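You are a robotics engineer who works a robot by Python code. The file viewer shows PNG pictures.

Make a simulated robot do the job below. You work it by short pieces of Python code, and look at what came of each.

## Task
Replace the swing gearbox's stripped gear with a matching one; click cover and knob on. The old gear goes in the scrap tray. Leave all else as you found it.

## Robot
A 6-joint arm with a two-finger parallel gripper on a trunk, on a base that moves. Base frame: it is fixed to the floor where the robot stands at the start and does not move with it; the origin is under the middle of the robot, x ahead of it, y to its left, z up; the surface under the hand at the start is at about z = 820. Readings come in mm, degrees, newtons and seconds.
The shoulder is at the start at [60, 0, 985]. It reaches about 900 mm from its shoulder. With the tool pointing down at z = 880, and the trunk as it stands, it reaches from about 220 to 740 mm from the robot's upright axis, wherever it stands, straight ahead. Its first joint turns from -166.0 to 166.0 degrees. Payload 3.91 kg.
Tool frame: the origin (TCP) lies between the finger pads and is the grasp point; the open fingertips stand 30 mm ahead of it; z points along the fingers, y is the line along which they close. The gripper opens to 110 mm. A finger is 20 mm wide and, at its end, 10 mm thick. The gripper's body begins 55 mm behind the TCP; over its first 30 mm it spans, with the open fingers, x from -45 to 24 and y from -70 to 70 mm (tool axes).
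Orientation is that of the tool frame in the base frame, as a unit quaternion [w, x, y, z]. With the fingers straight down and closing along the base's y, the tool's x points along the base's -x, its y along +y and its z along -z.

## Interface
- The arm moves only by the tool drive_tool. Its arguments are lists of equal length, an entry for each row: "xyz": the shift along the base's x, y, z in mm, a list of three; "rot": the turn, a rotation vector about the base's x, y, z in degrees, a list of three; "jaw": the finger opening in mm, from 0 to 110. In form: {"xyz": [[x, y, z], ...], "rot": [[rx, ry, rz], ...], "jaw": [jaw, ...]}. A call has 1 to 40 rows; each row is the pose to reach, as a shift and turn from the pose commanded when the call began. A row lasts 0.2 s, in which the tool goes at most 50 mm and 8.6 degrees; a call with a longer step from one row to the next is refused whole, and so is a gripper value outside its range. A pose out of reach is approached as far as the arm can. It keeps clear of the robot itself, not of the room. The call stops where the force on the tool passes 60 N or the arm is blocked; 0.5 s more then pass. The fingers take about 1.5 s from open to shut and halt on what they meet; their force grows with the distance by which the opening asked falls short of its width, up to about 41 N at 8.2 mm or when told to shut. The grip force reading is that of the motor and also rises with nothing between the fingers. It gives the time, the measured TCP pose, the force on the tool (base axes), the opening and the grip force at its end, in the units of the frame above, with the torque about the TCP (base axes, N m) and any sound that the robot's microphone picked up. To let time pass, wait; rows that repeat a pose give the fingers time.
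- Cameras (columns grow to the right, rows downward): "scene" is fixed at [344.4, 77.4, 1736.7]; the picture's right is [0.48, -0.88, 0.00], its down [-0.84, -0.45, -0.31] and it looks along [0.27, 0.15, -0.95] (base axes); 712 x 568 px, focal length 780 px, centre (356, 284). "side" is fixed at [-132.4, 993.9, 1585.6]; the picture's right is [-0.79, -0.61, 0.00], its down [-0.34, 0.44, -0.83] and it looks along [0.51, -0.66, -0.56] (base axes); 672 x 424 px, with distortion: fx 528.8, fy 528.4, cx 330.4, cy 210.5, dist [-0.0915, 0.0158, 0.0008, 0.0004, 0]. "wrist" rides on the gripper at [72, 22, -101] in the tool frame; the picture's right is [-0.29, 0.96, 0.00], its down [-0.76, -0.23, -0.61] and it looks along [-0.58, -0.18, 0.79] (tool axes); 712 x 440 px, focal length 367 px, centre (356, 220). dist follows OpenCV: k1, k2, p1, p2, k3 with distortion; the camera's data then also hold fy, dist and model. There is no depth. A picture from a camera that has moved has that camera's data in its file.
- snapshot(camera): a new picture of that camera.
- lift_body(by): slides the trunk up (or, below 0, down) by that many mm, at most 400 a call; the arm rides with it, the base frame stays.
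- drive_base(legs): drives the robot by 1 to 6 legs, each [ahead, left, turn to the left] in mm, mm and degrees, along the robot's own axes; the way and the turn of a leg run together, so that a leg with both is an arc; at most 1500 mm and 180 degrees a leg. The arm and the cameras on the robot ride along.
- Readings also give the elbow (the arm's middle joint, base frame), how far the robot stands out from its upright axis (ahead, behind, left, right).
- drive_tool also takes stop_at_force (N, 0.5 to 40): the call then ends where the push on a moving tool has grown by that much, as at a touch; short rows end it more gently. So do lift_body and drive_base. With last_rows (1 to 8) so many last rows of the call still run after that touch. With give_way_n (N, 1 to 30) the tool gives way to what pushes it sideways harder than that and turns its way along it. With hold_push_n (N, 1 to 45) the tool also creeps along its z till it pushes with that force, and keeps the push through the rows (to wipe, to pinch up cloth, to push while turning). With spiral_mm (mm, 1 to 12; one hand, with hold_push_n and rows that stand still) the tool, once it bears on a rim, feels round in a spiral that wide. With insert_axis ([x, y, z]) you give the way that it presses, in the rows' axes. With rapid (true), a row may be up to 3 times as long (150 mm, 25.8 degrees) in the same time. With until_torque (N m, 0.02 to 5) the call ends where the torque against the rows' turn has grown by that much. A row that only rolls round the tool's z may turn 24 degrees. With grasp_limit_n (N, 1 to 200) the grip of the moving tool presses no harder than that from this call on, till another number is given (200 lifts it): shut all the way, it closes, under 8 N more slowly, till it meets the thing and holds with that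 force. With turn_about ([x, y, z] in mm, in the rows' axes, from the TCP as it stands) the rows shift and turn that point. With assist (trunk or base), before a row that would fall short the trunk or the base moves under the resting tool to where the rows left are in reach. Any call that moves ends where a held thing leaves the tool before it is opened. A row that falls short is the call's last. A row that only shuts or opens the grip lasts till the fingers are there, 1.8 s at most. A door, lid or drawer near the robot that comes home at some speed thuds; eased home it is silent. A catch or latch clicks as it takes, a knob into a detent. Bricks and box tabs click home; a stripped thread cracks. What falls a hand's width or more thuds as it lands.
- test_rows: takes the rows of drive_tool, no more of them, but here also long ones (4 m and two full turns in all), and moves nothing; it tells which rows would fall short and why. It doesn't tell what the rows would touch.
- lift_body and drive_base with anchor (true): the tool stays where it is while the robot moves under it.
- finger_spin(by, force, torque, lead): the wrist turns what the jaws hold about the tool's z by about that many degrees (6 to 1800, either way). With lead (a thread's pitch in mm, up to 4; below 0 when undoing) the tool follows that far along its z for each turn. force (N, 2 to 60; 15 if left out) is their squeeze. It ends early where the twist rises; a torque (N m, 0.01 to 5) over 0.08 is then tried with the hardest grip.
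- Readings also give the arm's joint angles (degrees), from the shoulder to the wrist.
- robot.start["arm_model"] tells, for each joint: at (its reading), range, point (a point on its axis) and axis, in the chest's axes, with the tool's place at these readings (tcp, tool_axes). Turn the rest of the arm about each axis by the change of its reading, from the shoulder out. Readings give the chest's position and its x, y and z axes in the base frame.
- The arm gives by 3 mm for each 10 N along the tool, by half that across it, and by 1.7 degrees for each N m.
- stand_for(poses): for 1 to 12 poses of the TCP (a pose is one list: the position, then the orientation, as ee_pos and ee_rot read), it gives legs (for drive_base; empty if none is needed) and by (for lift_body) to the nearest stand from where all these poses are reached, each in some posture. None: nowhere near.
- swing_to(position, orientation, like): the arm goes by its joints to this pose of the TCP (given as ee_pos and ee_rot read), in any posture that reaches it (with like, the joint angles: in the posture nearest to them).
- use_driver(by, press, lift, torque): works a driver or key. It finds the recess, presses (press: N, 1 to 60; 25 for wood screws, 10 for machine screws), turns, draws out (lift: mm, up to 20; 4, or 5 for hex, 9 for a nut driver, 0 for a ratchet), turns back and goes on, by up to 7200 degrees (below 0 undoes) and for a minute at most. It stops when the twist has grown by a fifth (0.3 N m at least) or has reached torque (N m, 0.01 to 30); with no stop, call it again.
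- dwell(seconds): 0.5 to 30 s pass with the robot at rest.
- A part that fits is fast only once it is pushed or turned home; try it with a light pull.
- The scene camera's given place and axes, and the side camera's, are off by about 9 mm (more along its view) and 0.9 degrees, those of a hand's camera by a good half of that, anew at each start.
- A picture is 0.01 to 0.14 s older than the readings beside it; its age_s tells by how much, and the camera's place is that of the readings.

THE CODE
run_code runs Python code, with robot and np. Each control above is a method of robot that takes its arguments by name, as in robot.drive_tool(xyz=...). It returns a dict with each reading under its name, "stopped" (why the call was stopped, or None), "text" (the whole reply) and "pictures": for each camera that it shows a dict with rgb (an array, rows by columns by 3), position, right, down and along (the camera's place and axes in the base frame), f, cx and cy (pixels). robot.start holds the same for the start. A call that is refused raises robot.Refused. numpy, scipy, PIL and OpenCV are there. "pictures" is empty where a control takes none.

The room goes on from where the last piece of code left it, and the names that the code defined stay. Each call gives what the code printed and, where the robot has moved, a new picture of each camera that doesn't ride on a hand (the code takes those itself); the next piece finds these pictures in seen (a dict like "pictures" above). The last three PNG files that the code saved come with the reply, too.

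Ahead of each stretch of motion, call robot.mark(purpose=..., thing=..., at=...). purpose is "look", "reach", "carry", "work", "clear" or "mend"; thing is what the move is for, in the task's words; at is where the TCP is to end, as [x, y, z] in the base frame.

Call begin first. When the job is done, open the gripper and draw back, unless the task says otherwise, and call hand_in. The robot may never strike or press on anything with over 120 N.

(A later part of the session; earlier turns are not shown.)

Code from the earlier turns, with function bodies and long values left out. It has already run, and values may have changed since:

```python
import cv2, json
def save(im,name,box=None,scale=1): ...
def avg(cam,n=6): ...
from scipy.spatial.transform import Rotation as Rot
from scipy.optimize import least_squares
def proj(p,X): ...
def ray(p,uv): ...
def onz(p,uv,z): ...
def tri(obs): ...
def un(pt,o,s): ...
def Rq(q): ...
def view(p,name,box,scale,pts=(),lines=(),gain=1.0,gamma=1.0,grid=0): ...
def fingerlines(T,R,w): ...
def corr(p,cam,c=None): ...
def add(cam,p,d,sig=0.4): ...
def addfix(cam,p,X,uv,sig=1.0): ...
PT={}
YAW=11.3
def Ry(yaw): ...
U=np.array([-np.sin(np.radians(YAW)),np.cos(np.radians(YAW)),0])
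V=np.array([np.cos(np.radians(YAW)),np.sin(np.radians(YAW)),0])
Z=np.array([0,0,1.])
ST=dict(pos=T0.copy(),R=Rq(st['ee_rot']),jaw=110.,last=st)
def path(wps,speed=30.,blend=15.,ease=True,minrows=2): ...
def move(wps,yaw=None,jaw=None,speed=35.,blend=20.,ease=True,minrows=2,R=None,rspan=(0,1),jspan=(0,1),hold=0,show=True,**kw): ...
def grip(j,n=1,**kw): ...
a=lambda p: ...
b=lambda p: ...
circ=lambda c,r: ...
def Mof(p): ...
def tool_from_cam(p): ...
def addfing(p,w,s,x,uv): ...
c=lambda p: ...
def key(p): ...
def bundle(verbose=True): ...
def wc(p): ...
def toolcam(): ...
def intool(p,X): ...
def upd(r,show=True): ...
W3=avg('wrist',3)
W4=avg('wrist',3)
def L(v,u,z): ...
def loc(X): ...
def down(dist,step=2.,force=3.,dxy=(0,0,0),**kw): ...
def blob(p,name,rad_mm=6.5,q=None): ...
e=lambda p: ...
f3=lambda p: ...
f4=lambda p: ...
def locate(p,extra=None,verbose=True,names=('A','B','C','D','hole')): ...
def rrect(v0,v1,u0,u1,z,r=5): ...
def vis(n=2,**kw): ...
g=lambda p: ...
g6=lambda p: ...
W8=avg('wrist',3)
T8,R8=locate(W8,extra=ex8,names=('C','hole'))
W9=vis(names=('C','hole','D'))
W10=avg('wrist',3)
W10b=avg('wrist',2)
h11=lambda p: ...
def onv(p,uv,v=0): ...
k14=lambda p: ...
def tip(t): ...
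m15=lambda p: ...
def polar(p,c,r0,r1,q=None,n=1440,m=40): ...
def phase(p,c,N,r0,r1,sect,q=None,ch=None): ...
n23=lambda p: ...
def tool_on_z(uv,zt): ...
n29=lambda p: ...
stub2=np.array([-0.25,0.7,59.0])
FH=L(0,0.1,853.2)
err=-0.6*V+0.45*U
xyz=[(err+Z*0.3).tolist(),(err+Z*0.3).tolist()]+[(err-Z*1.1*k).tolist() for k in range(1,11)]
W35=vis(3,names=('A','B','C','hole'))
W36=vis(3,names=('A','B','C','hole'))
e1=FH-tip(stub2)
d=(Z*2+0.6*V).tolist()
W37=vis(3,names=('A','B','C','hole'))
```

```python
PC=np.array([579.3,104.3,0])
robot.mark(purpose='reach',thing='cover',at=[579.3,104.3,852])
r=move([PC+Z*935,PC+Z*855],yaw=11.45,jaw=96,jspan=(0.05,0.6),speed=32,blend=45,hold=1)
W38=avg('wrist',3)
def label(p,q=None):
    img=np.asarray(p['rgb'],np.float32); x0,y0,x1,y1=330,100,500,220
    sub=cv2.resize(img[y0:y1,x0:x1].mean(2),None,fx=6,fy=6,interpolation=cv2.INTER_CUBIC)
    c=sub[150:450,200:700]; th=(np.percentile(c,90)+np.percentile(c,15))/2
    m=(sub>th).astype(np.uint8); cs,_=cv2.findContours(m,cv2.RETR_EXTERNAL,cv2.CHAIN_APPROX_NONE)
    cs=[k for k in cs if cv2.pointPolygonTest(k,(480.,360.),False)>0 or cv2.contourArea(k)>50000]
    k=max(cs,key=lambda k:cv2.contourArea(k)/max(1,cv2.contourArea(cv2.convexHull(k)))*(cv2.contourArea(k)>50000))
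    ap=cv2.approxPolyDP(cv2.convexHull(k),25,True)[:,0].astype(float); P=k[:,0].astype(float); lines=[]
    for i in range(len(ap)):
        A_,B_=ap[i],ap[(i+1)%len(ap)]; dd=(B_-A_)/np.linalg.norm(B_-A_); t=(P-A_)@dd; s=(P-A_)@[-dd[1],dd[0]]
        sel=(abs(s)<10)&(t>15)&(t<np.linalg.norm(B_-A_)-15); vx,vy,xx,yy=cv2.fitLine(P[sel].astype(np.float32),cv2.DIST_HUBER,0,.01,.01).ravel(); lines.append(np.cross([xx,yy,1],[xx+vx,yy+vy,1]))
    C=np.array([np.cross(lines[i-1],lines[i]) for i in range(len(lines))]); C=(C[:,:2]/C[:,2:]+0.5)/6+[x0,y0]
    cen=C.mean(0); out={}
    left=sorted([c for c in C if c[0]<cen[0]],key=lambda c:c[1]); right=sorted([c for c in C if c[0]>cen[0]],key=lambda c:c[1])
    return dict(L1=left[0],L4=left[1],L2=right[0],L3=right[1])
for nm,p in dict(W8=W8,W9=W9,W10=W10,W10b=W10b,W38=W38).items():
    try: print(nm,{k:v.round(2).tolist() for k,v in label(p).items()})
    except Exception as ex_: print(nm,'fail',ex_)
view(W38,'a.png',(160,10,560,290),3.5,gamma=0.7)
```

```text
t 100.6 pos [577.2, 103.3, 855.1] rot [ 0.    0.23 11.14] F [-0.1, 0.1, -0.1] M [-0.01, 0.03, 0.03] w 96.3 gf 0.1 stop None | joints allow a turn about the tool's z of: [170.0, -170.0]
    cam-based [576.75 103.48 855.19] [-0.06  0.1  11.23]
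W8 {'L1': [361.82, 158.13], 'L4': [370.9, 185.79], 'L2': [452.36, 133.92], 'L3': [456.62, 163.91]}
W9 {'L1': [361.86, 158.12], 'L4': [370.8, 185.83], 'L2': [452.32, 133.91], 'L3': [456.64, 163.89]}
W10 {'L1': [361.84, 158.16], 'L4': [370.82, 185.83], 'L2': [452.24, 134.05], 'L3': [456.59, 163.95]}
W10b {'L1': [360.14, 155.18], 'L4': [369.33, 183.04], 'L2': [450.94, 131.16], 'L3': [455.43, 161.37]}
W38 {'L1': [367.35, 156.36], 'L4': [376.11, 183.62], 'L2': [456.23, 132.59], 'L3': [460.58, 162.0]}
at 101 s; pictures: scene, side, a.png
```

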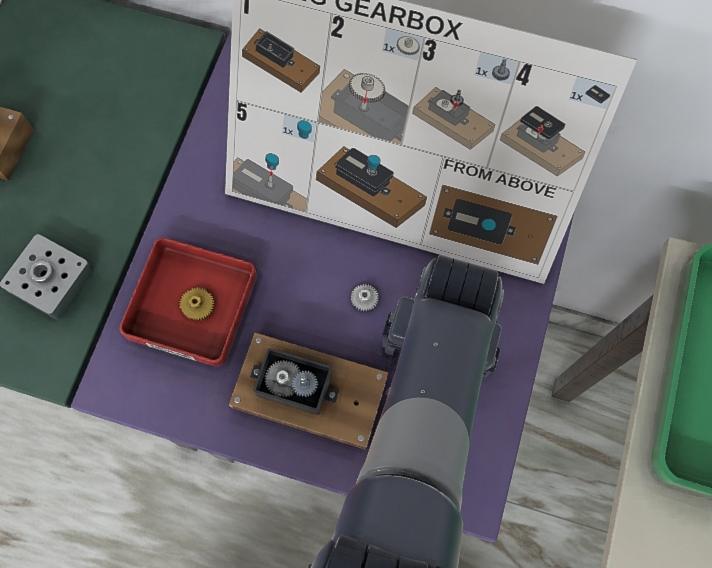

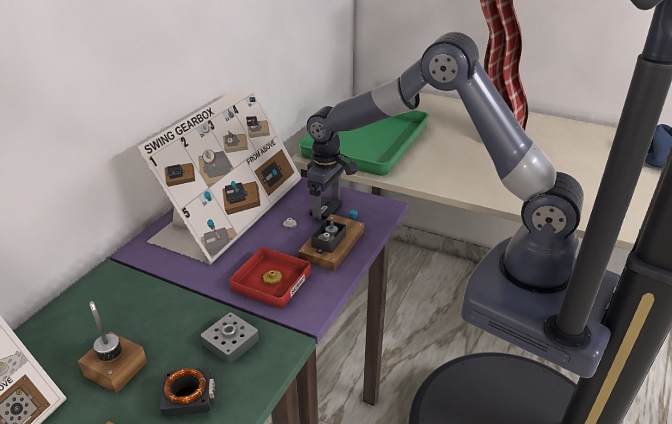

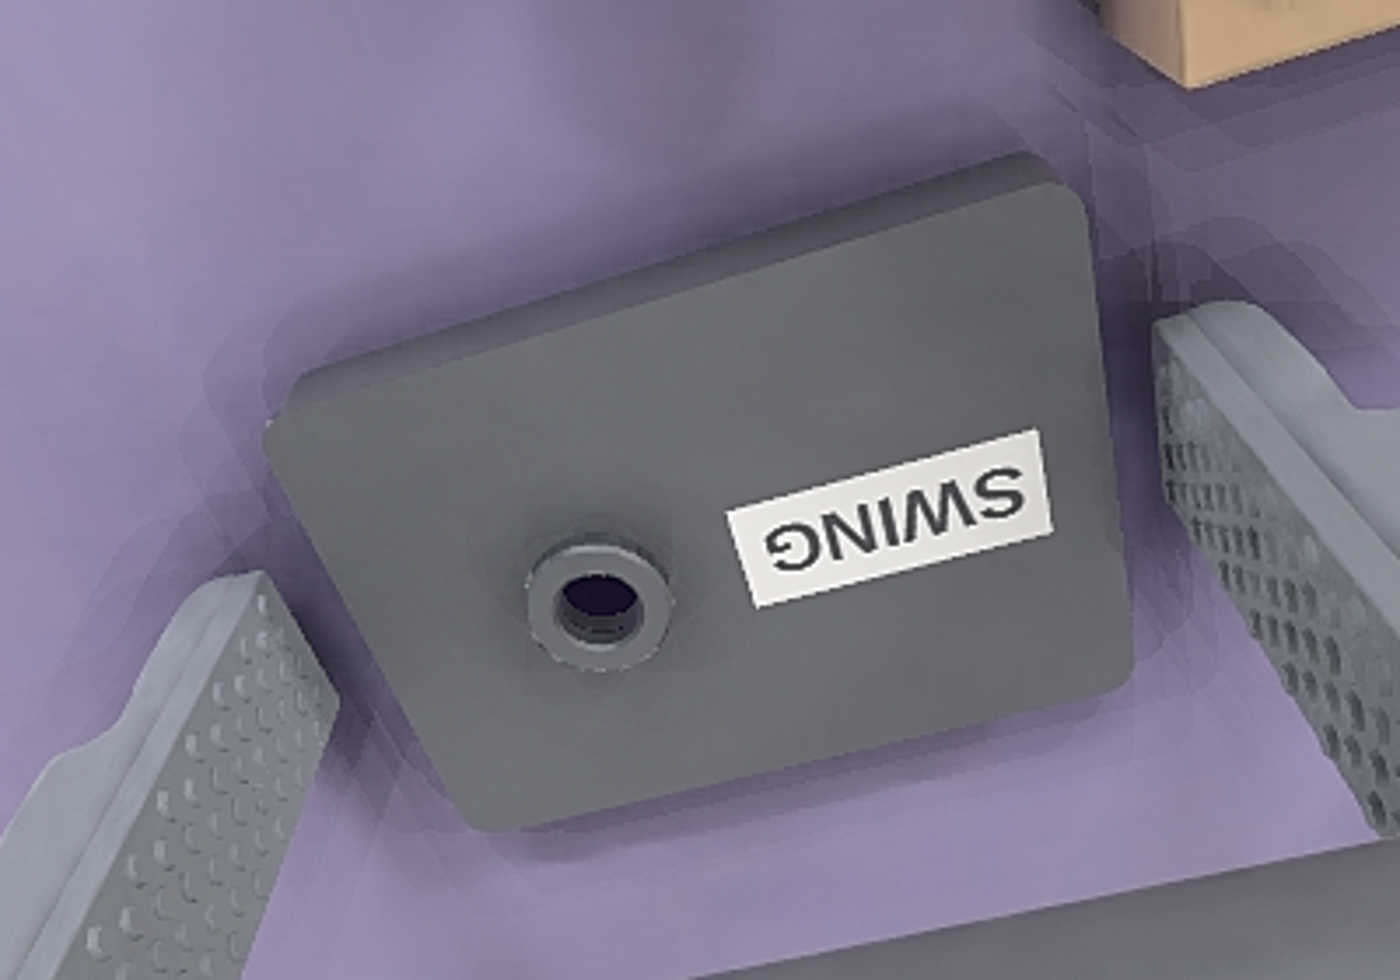

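```python
ref=label(W8); tc=toolcam()
zt8=intool(W8,PT['L1'])[2]
LT={k:onz(tc,v,intool(W8,PT[k])[2]) for k,v in ref.items()}   # label corners in the tool when the cover was home
holeT8=intool(W8,L(0,0.1,876.6)); print('hole in tool (home grip)',holeT8,'TCP home',loc(T8))
def coverpose(p,tilt=0.3):
    ob=label(p)
    f=lambda x:np.concatenate([(proj(tc,Rot.from_rotvec(np.radians(x[3:])).apply(LT[k]-[0,0,21])+[0,0,21]+x[:3])-ob[k])/0.1 for k in LT]+[x[3:5]/tilt])
    s=least_squares(f,np.zeros(6)); return s.x,np.abs(s.fun[:8]).max()*0.1
x,res=coverpose(W38); print(x,res)
d=ST['R'].apply(x[:3]); print('shift',d@V,d@U,d[2])
d=d*[.85,.85,1]
r=upd(robot.drive_tool(xyz=[(d*.6).tolist(),d.tolist(),d.tolist(),d.tolist()],rot=[[0,0,0.1]]*4,jaw=[92,88,86,0],stop_at_force=8)); ST['jaw']=0
W39=avg('wrist',3); print(coverpose(W39))
```

```text
hole in tool (home grip) [  0.47 -14.17  20.96] TCP home [  0.41  14.16 897.65]
[-1.34  1.77  2.78 -0.34 -0.06 -0.23] 0.12603530961479237
shift 1.3379424522473355 1.7651339125144192 -2.782350814802547
t 102.4 pos [579.6, 105.9, 853.0] rot [-0.11  0.11 11.82] F [0.4, 0.2, -0.6] M [-0.02, 0.01, -0.02] w 81.1 gf 40.4 stop None | mean force: [-0.07, 0.08, -0.03] / joints allow a turn about the tool's z of: [170.0, -170.0]
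    cam-based [580.81 105.69 850.84] [-0.17 -0.   11.76]
(array([ 0.78, -0.05, -0.6 , -0.26,  0.01,  0.16]), np.float64(0.09295461179891618))
at 102 s; pictures: scene, side
```

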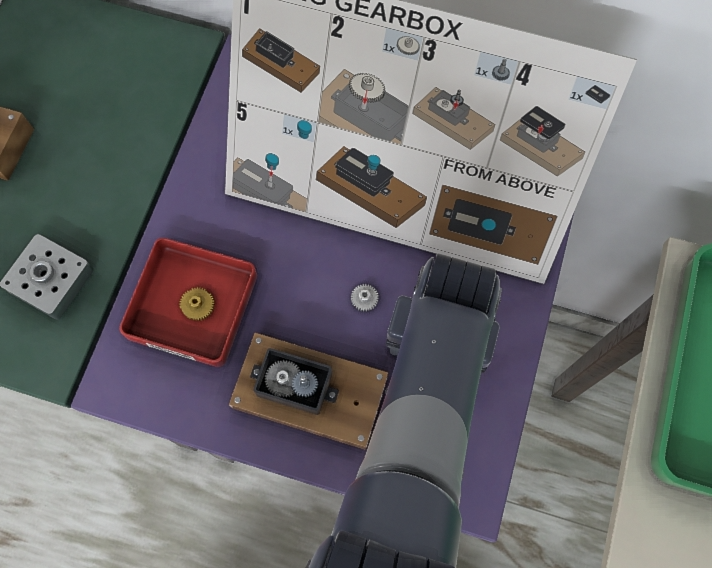

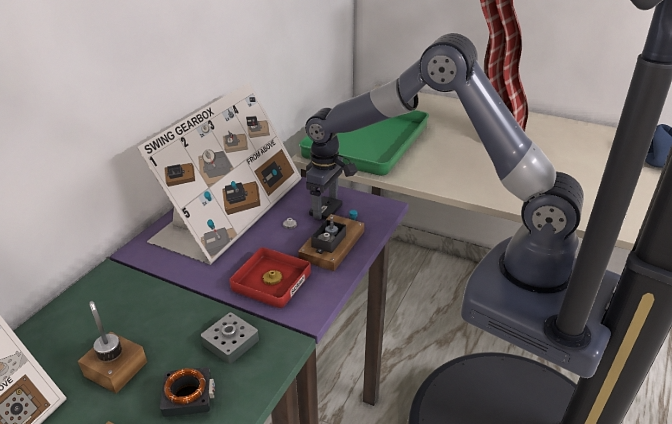

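```python
xc,_=coverpose(W39)
holeT=holeT8+xc[:3]
Rgrip=Rot.from_rotvec(np.radians(xc[3:]))
Rhome=R8*Rgrip.inv(); print('home rot',(Rhome*Ry(YAW).inv()).as_rotvec(degrees=True))
Thome=L(0,0.1,876.6)-Rhome.apply(holeT); print('home',loc(Thome))
robot.mark(purpose='carry',thing='cover',at=Thome.round(1).tolist())
p0=ST['pos'].copy()
r=move([[p0[0],p0[1],953],[Thome[0],Thome[1],953],Thome+Z*35+0.8*V],R=Rhome,speed=30,blend=40,hold=1)
W40=vis(4,names=('A','B','C','D','hole')); e=Thome-ST['pos']; print('err',e@V,e@U,e[2],coverpose(W40))
view(wc(W40),'a.png',(120,0,560,290),3.2,pts=[PT[k] for k in ('A','B','C','D','hole','shaft')],gamma=0.7)
```

```text
home rot [ 0.05 -0.02  0.32]
home [  1.16  14.31 896.97]
t 105.6 pos [469.9, 232.2, 934.3] rot [-0.11 -0.11 11.25] F [-0.2, -0.1, 0.0] M [0.0, -0.02, 0.01] w 81.1 gf 40.7 stop None | joints allow a turn about the tool's z of: [150.0, -190.0]
    cam-based [469.99 232.33 934.47] [-0.2  -0.02 11.3 ]
    visual TCP local [  0.67  14.36 934.45] rot [-0.2  -0.03 -0.01] {'C': np.float64(0.0)} corr [-0.22 -0.3  -0.23]
err 0.49085420081233166 -0.05059832718692208 -37.481901845479115 (array([ 0.83, -0.03, -0.7 , -0.24, -0.01,  0.16]), np.float64(0.09448905022333065))
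at 106 s; pictures: scene, side, a.png
```

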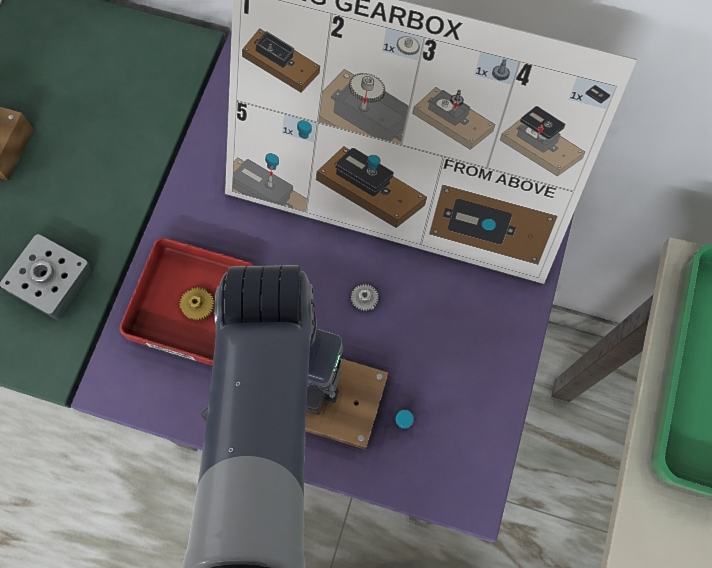

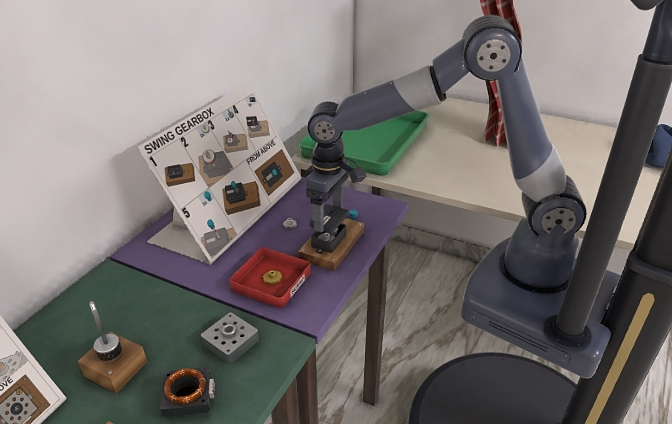

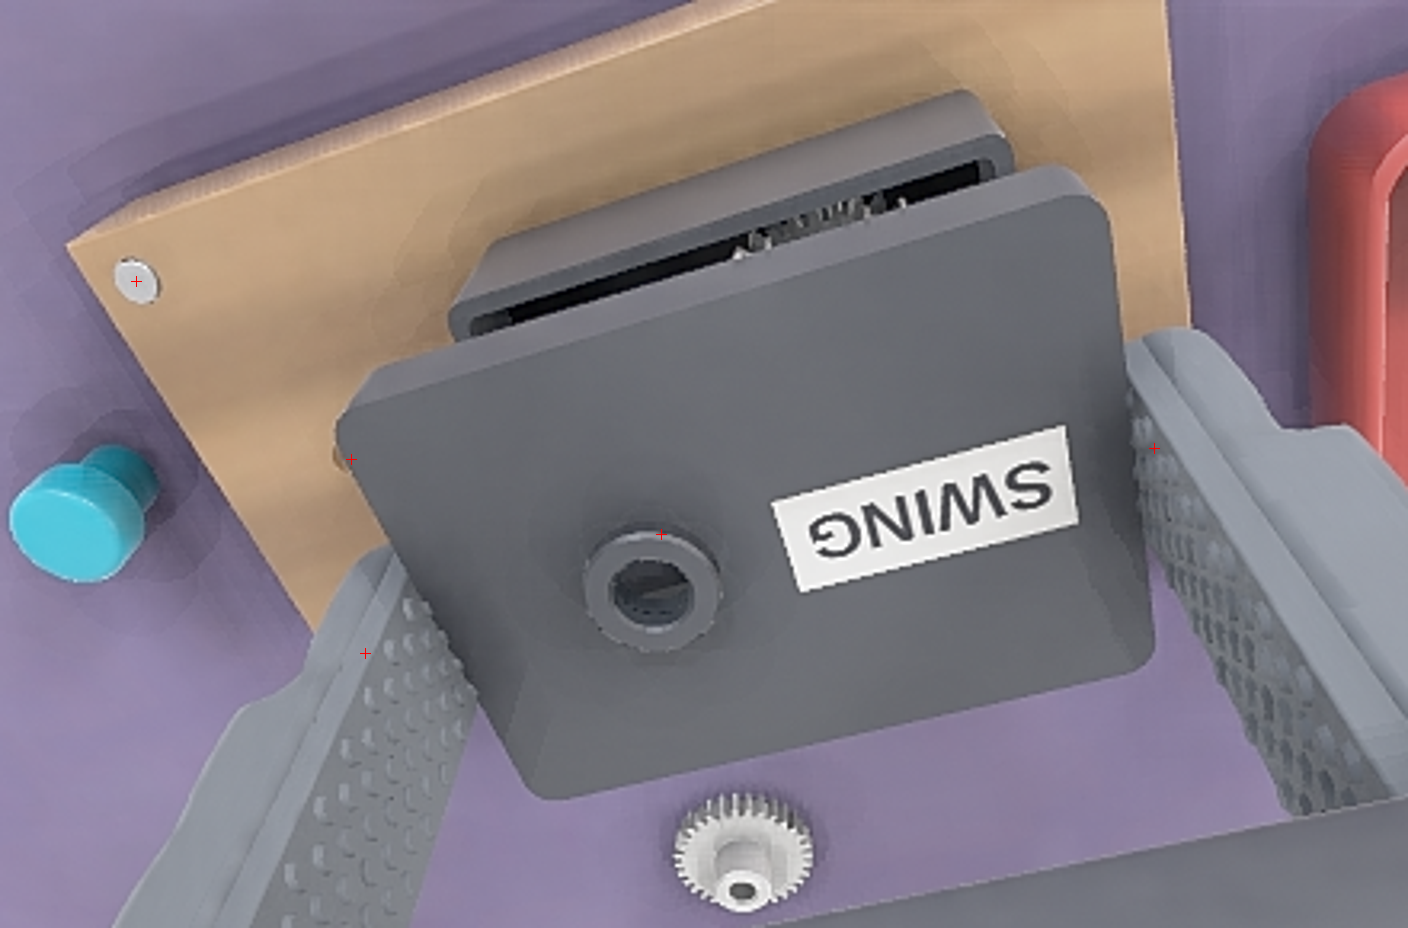

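```python
robot.mark(purpose='work',thing='cover',at=Thome.round(1).tolist())
err=0.2*V
zs=(3,6,8.5,11,13.5,16,18.5,21,23,25,27)
r=upd(robot.drive_tool(xyz=[(err-Z*z).tolist() for z in zs],rot=[[0.15,0,0.2]]*len(zs),jaw=[0]*len(zs),stop_at_force=4))
W41=vis(4,names=('C','D','hole')); e=Thome-ST['pos']; print('err',e@V,e@U,e[2],coverpose(W41))
view(wc(W41),'a.png',(160,10,560,290),3.5,pts=[PT[k] for k in ('A','B','C','D','hole','shaft')],gamma=0.7)
```

```text
t 108.2 pos [471.2, 232.0, 906.9] rot [ 0.23  0.   11.59] F [0.0, -0.2, -0.1] M [-0.03, 0.03, 0.0] w 81.1 gf 40.7 stop None | joints allow a turn about the tool's z of: [150.0, -190.0]
    cam-based [470.43 232.42 907.27] [ 0.1   0.01 11.65]
    visual TCP local [  1.24  14.45 906.95] rot [0.11 0.02 0.34] {'C': np.float64(0.2), 'hole': np.float64(0.2)} corr [-0.11 -0.44  0.07]
err -0.07831980595939615 -0.1436799905313463 -9.979120540354756 (array([ 0.81, -0.03, -0.69, -0.25, -0.01,  0.13]), np.float64(0.09580144313338224))
at 108 s; pictures: scene, side, a.png
```

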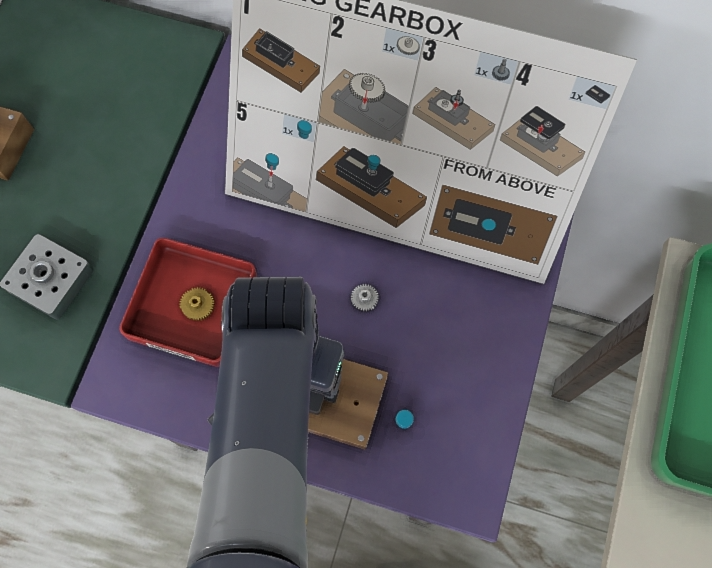

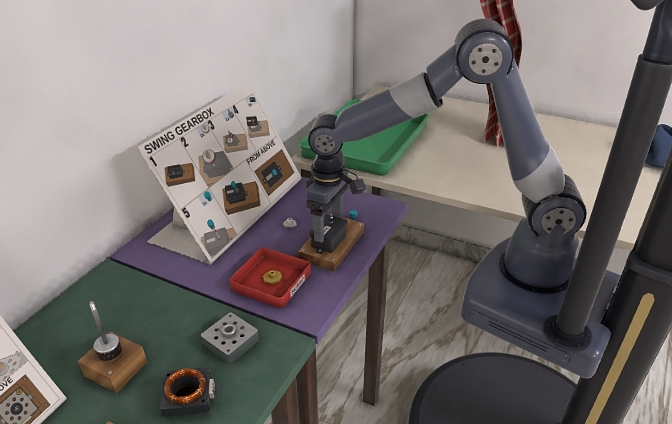

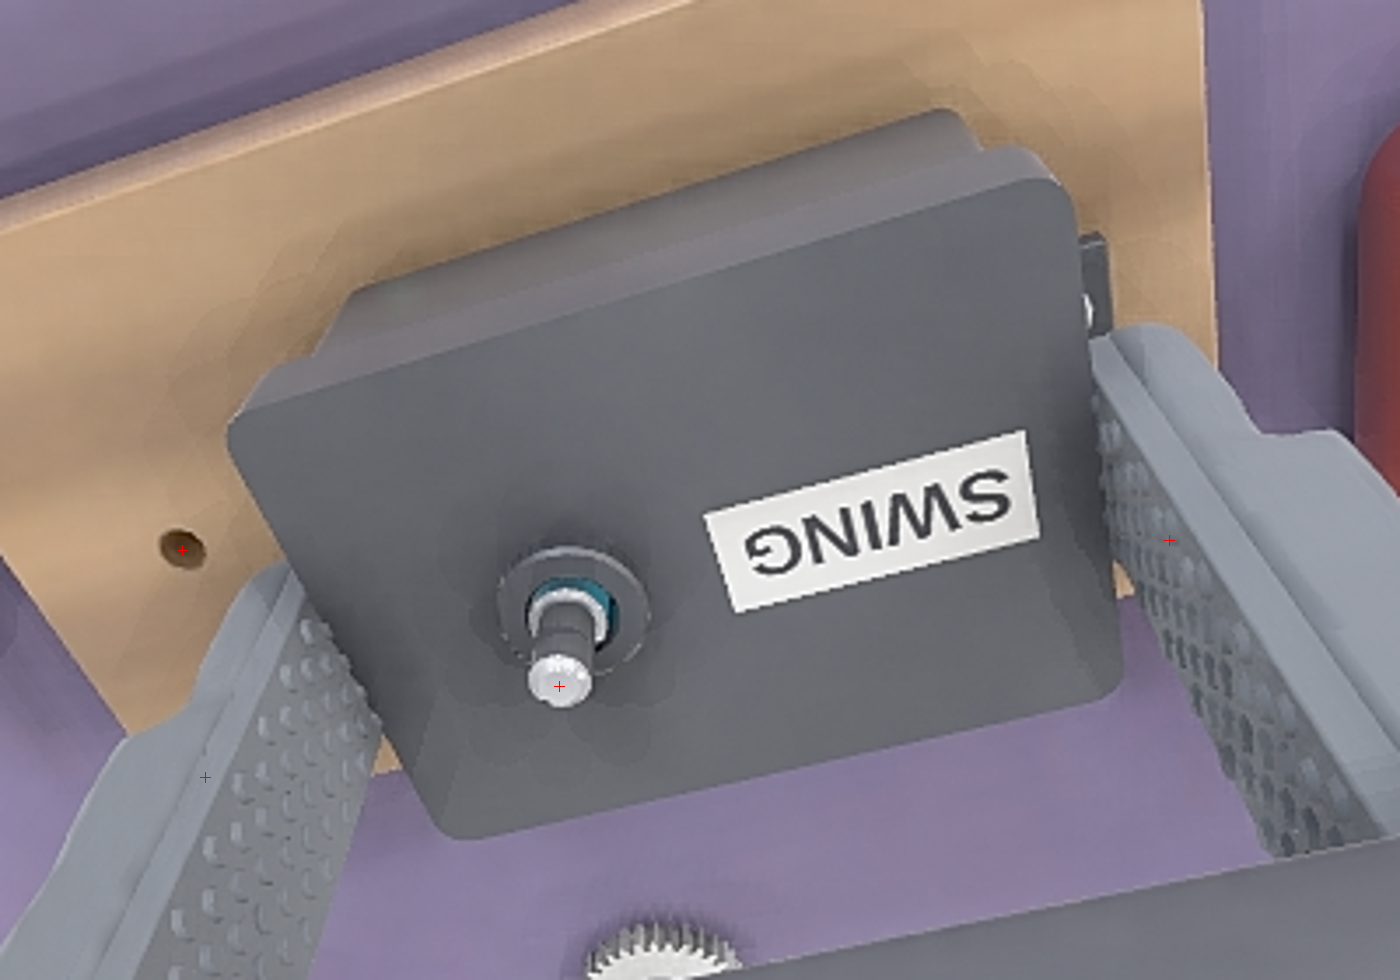

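```python
zs=(1.5,3,4.5,6,7.5,9,10.5,12,13.5,15,16.5,18,19.5,21)
r=upd(robot.drive_tool(xyz=[[0,0,-z] for z in zs],rot=[[0,0,0]]*len(zs),jaw=[0]*len(zs),stop_at_force=25))
W42=vis(4,names=('C','D','hole')); e=Thome-ST['pos']; xc2,res=coverpose(W42,tilt=1); print('err',e@V,e@U,e[2],xc2,res)
print('cover hole now',loc(tip(holeT8+xc2[:3])))
view(wc(W42),'a.png',(160,10,560,290),3.5,pts=[PT[k] for k in ('A','B','C','D','hole','shaft','L1','L2','L3','L4')],gamma=0.7)
```

```text
t 111.7 pos [470.8, 231.2, 899.0] rot [ 0.11  0.   11.59] F [-1.5, -3.0, 2.0] M [-0.11, 0.02, -0.01] w 81.1 gf 40.6 stop stopped in row 14: the force on the tool changed by as much as was asked; the commanded pose now lies on the row's line, as far along as the tool got | joints allow a turn about the tool's z of: [150.0, -190.0] / heard: snap / stopped in row 14: the force on the tool changed by as much as was asked; the commanded pose now lies on the row's line, as far along as the tool got
    cam-based [470.63 232.57 896.78] [-0.08  0.03 11.7 ]
    visual TCP local [  1.35  14.22 896.51] rot [-0.08  0.02  0.39] {'C': np.float64(0.1), 'hole': np.float64(0.2)} corr [-0.46 -0.42  0.02]
err -0.18757573507378816 0.08888245902875931 0.4604963696408504 [ 0.8  -0.04 -0.65 -0.35 -0.05  0.11] 0.061031401490481585
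cover hole now [  0.16  -0.03 876.22]
at 112 s; pictures: scene, side, a.png
```

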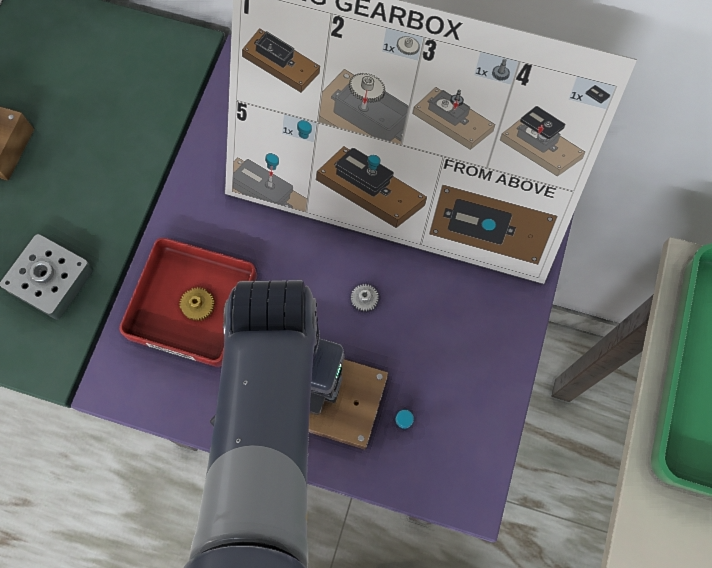

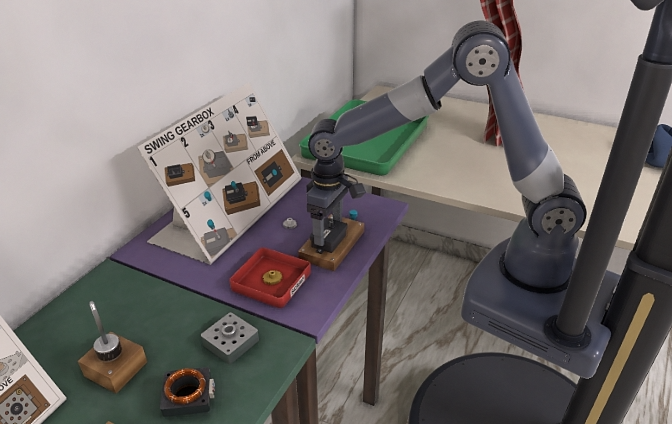

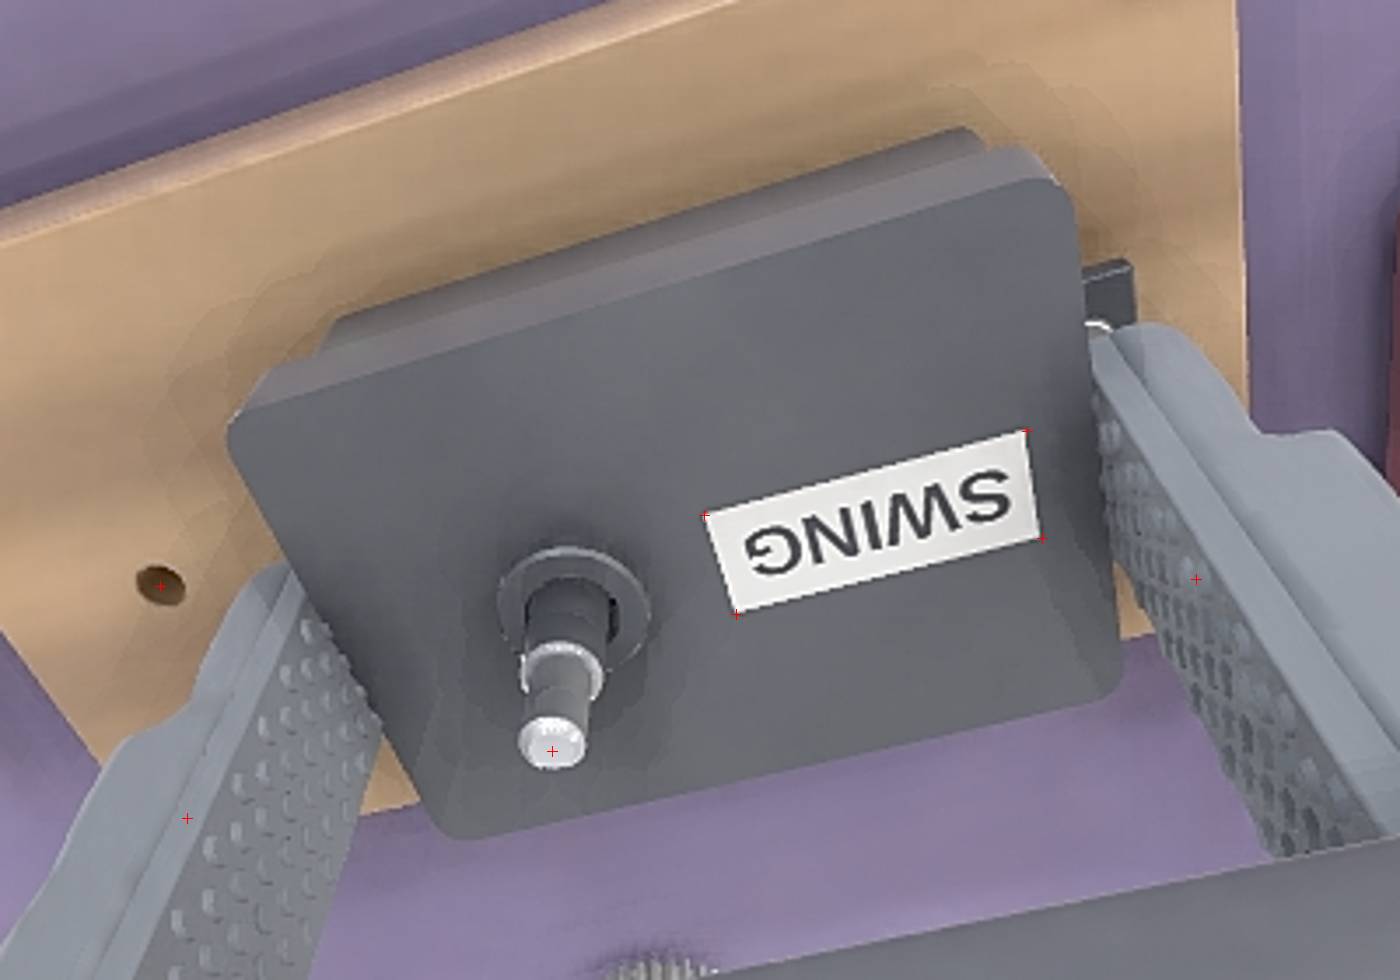

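```python
zs=(1,2,2.8,2.8,2.8)
r=upd(robot.drive_tool(xyz=[[0,0,z] for z in zs],rot=[[0,0,0]]*len(zs),jaw=[0]*len(zs),stop_at_force=7))
W43=vis(3,names=('C','D','hole')); xc2,res=coverpose(W43,tilt=1); print('cover hole now',loc(tip(holeT8+xc2[:3])))
```

```text
t 113.3 pos [470.7, 231.2, 899.0] rot [ 0.11  0.   11.59] F [0.9, -1.1, -1.7] M [-0.08, -0.02, 0.0] w 81.1 gf 40.7 stop stopped in row 5: the force on the tool changed by as much as was asked; the commanded pose now lies on the row's line, as far along as the tool got | mean force: [0.82, -1.24, -6.88] / joints allow a turn about the tool's z of: [150.0, -190.0] / stopped in row 5: the force on the tool changed by as much as was asked; the commanded pose now lies on the row's line, as far along as the tool got
    cam-based [470.59 232.6  896.83] [-0.06 -0.01 11.7 ]
    visual TCP local [  1.34  14.19 896.52] rot [-0.07 -0.01  0.39] {'C': np.float64(0.1), 'hole': np.float64(0.2)} corr [-0.51 -0.41  0.07]
cover hole now [  0.16  -0.05 876.24]
at 113 s; pictures: scene, side
```

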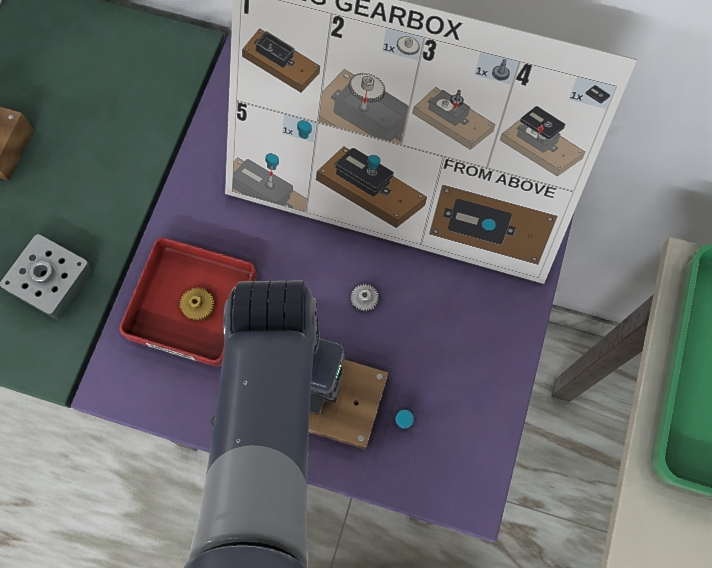

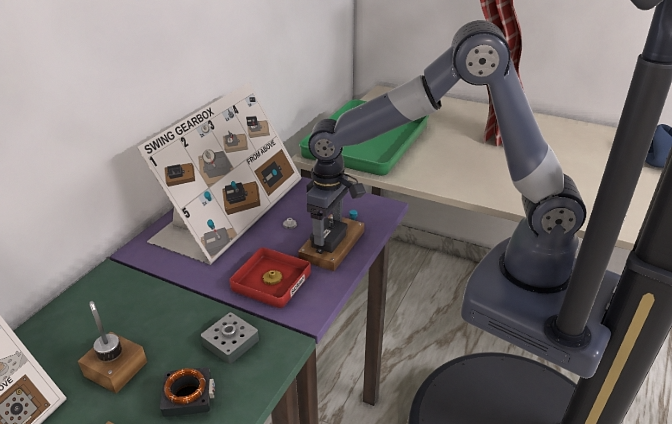

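```python
robot.mark(purpose='clear',thing='cover',at=(ST['pos']+Z*45).round(1).tolist())
p0=ST['pos'].copy()
grip(93)
ST['pos']=p0
robot.mark(purpose='reach',thing='knob',at=L(-1.3,-119.1,857).round(1).tolist())
r=move([p0+Z*56,L(-1.3,-119.3,950),L(-1.3,-119.3,884)],yaw=YAW,jaw=36,jspan=(0.25,0.85),speed=32,blend=25,hold=1)
W44=vis(3,names=('B','C','hole'))
view(wc(W44),'a.png',(260,0,660,280),3.5,pts=[PT[k] for k in ('B','C','hole','earR')]+[L(-1.3,-119.1,843.6)],lines=[circ(L(-1.3,-119.1,843.6),10)],gamma=0.8)
```

```text
t 113.9 pos [469.9, 232.8, 898.2] rot [-0.11  0.   11.71] F [1.0, 0.3, -0.6] M [0.0, -0.02, 0.0] w 92.8 gf 0.0 stop None | mean force: [0.09, -0.42, -0.61] / joints allow a turn about the tool's z of: [150.0, -190.0]
    cam-based [470.02 232.93 896.68] [-0.14  0.04 11.68]
t 116.8 pos [492.8, 100.3, 885.0] rot [-0.11  0.   11.14] F [0.7, 0.4, 0.1] M [0.02, 0.03, 0.01] w 36.7 gf 0.0 stop None | joints allow a turn about the tool's z of: [170.0, -170.0]
    cam-based [492.21  99.57 885.01] [-0.03  0.   11.18]
    visual TCP local [  -2.98 -120.75  885.21] rot [-0.04 -0.01 -0.13] {'C': np.float64(0.1), 'hole': np.float64(0.1)} corr [-0.6   0.37  0.04]
at 117 s; pictures: scene, side, a.png
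```

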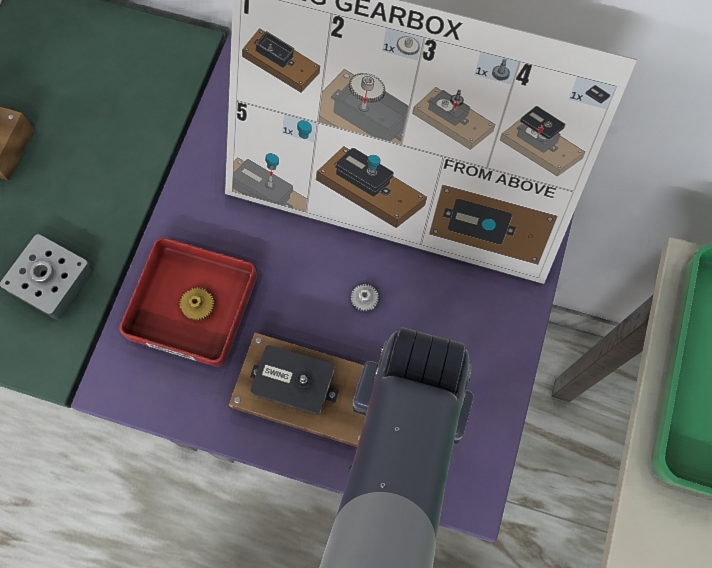

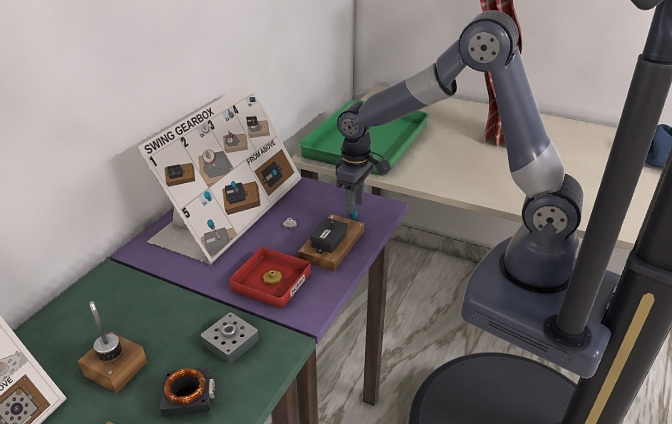

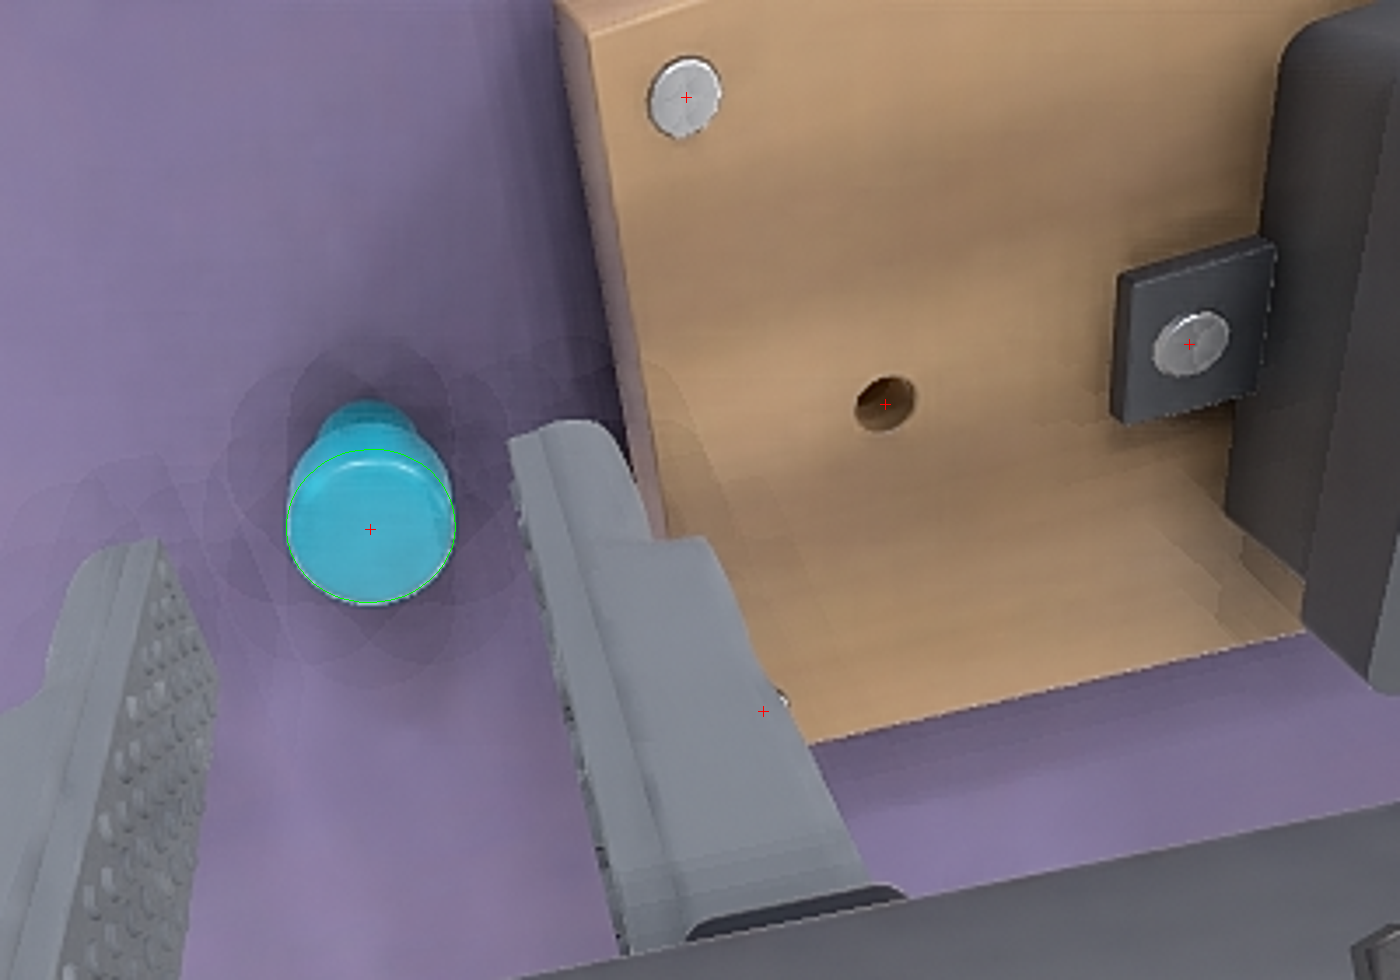

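```python
r=move(L(-1.9,-119.4,856.8),yaw=YAW,jaw=28,speed=14,hold=1)
W45=vis(3,names=('B','C','hole')); kt=intool(W45,L(-1.2,-119.1,843.6)); print('knob in tool',kt)
d=(U*kt[1]*0.7).tolist()
r=upd(robot.drive_tool(xyz=[d,d],rot=[[0,0,0]]*2,jaw=[24,0])); ST['jaw']=0
W46=vis(3,names=('B','C','hole')); print('knob in tool',intool(W46,L(-1.2,-119.1,843.6)), 'first grip',intool(W3,L(0.05,0.1,915.4)))
I=np.concatenate([np.asarray(p['rgb'])[125:225,320:400] for p in (W3,W4,W46)],1); save(I,'b.png',None,6)
```

```text
t 118.4 pos [494.8, 100.3, 856.5] rot [ 0.11 -0.23 11.14] F [0.1, -0.4, -1.0] M [-0.02, -0.02, -0.01] w 28.5 gf 0.0 stop None | joints allow a turn about the tool's z of: [170.0, -170.0]
    cam-based [495.39 100.27 855.62] [-0.1  -0.15 11.17]
    visual TCP local [  -0.69 -119.84  855.8 ] rot [-0.08 -0.16 -0.11] {'B': np.float64(0.2), 'C': np.float64(0.1), 'hole': np.float64(0.2)} corr [-0.14 -0.56 -0.66]
knob in tool [ 0.53  0.77 12.19]
t 119.2 pos [495.1, 100.3, 855.7] rot [ 0.   -0.11 11.14] F [0.9, 0.7, 3.2] M [-0.02, -0.03, -0.01] w 17.5 gf 41.0 stop None | joints allow a turn about the tool's z of: [170.0, -170.0]
    cam-based [494.23 101.   855.92] [-0.18 -0.06 11.15]
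    visual TCP local [  -1.25 -118.73  856.23] rot [-0.16 -0.08 -0.11] {'B': np.float64(0.3), 'C': np.float64(0.2), 'hole': np.float64(0.1)} corr [ 0.13 -0.2  -0.54]
knob in tool [-0.03 -0.31 12.64] first grip [-0.99 -0.69 13.32]
at 119 s; pictures: scene, side, b.png
```

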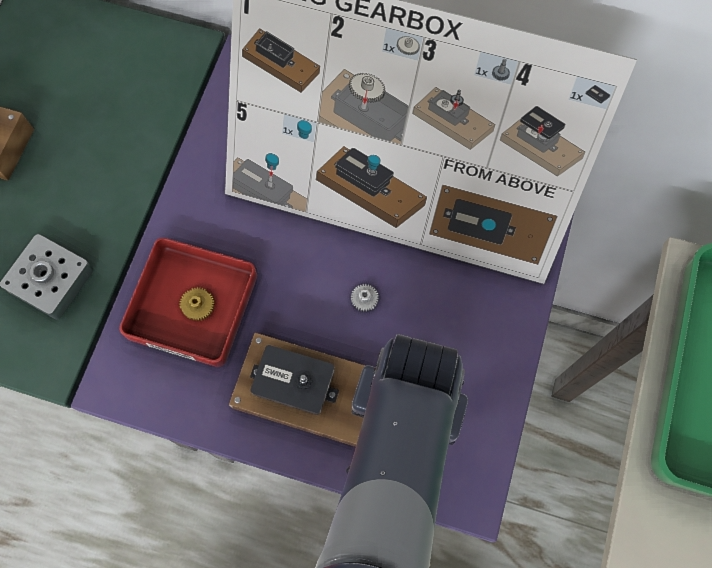

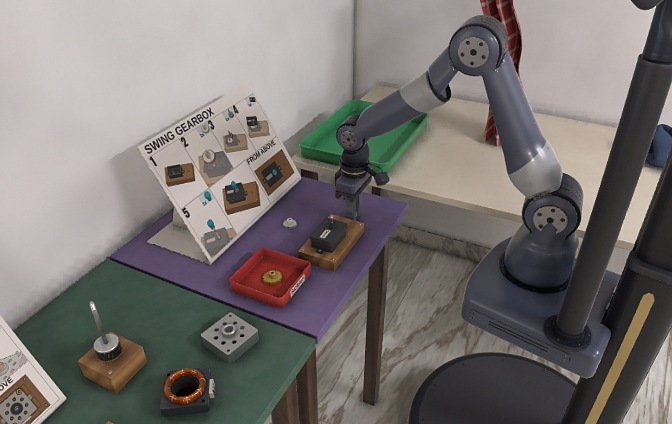

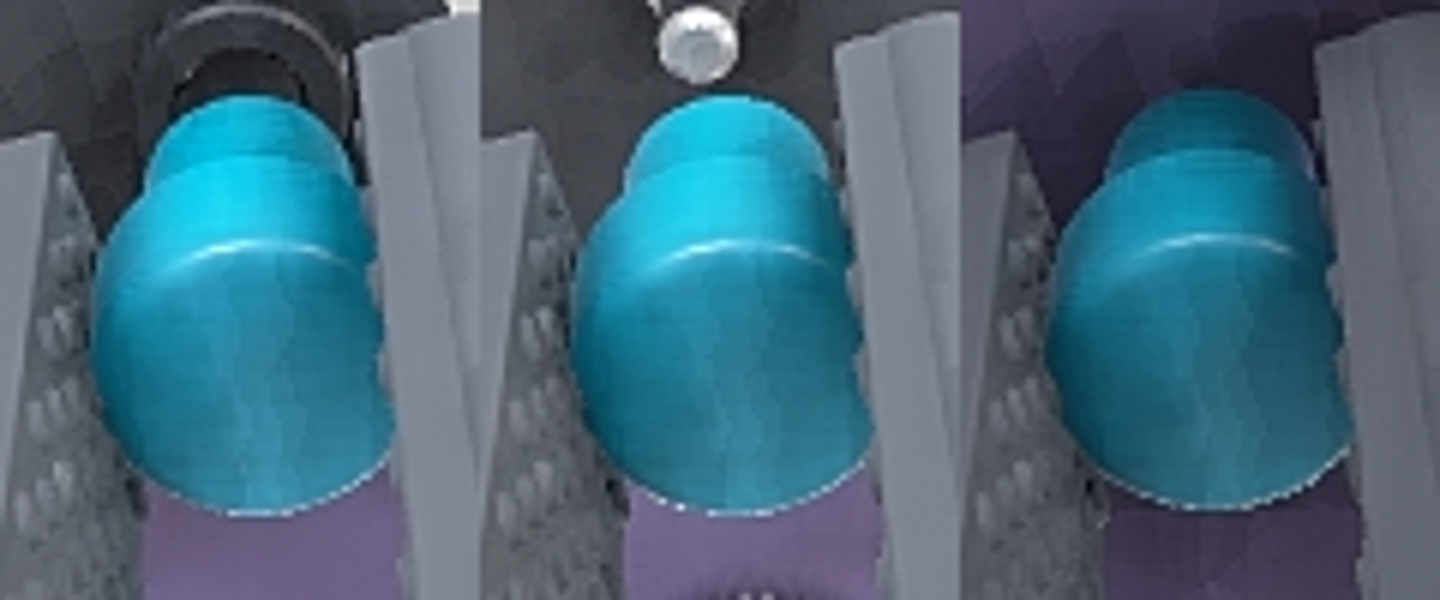

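```python
kb=np.array([-0.2,-0.35,36.8]); SH=L(0,0.1,902)
tg=SH-Ry(YAW).apply(kb)
robot.mark(purpose='carry',thing='knob',at=(tg-Z*11).round(1).tolist())
p0=ST['pos'].copy()
r=move([[p0[0],p0[1],960],tg+Z*19,tg+Z*6],yaw=YAW,speed=28,blend=40,hold=1)
W47=vis(4,names=('A','B','C','hole')); e=SH-tip(kb); print('err',e@V,e@U,e[2])
view(wc(W47),'a.png',(250,40,480,240),6,pts=[PT[k] for k in ('shaft','L1','L2','L3','L4','hole')],gamma=0.8)
```

```text
t 122.0 pos [472.0, 221.3, 944.8] rot [ 0.23  0.   11.48] F [0.0, -0.4, 0.5] M [-0.04, 0.03, 0.02] w 17.4 gf 41.2 stop None | joints allow a turn about the tool's z of: [150.0, -180.0]
    cam-based [472.06 221.61 943.99] [ 0.14 -0.02 11.51]
    visual TCP local [  0.9    3.06 944.34] rot [ 0.14 -0.01  0.2 ] {'A': np.float64(0.1), 'B': np.float64(0.1), 'C': np.float64(0.0), 'hole': np.float64(0.1)} corr [-0.5   0.21 -0.28]
err -1.1197808853787758 -2.692023230671664 -5.542995593797059
at 122 s; pictures: scene, side, a.png
```

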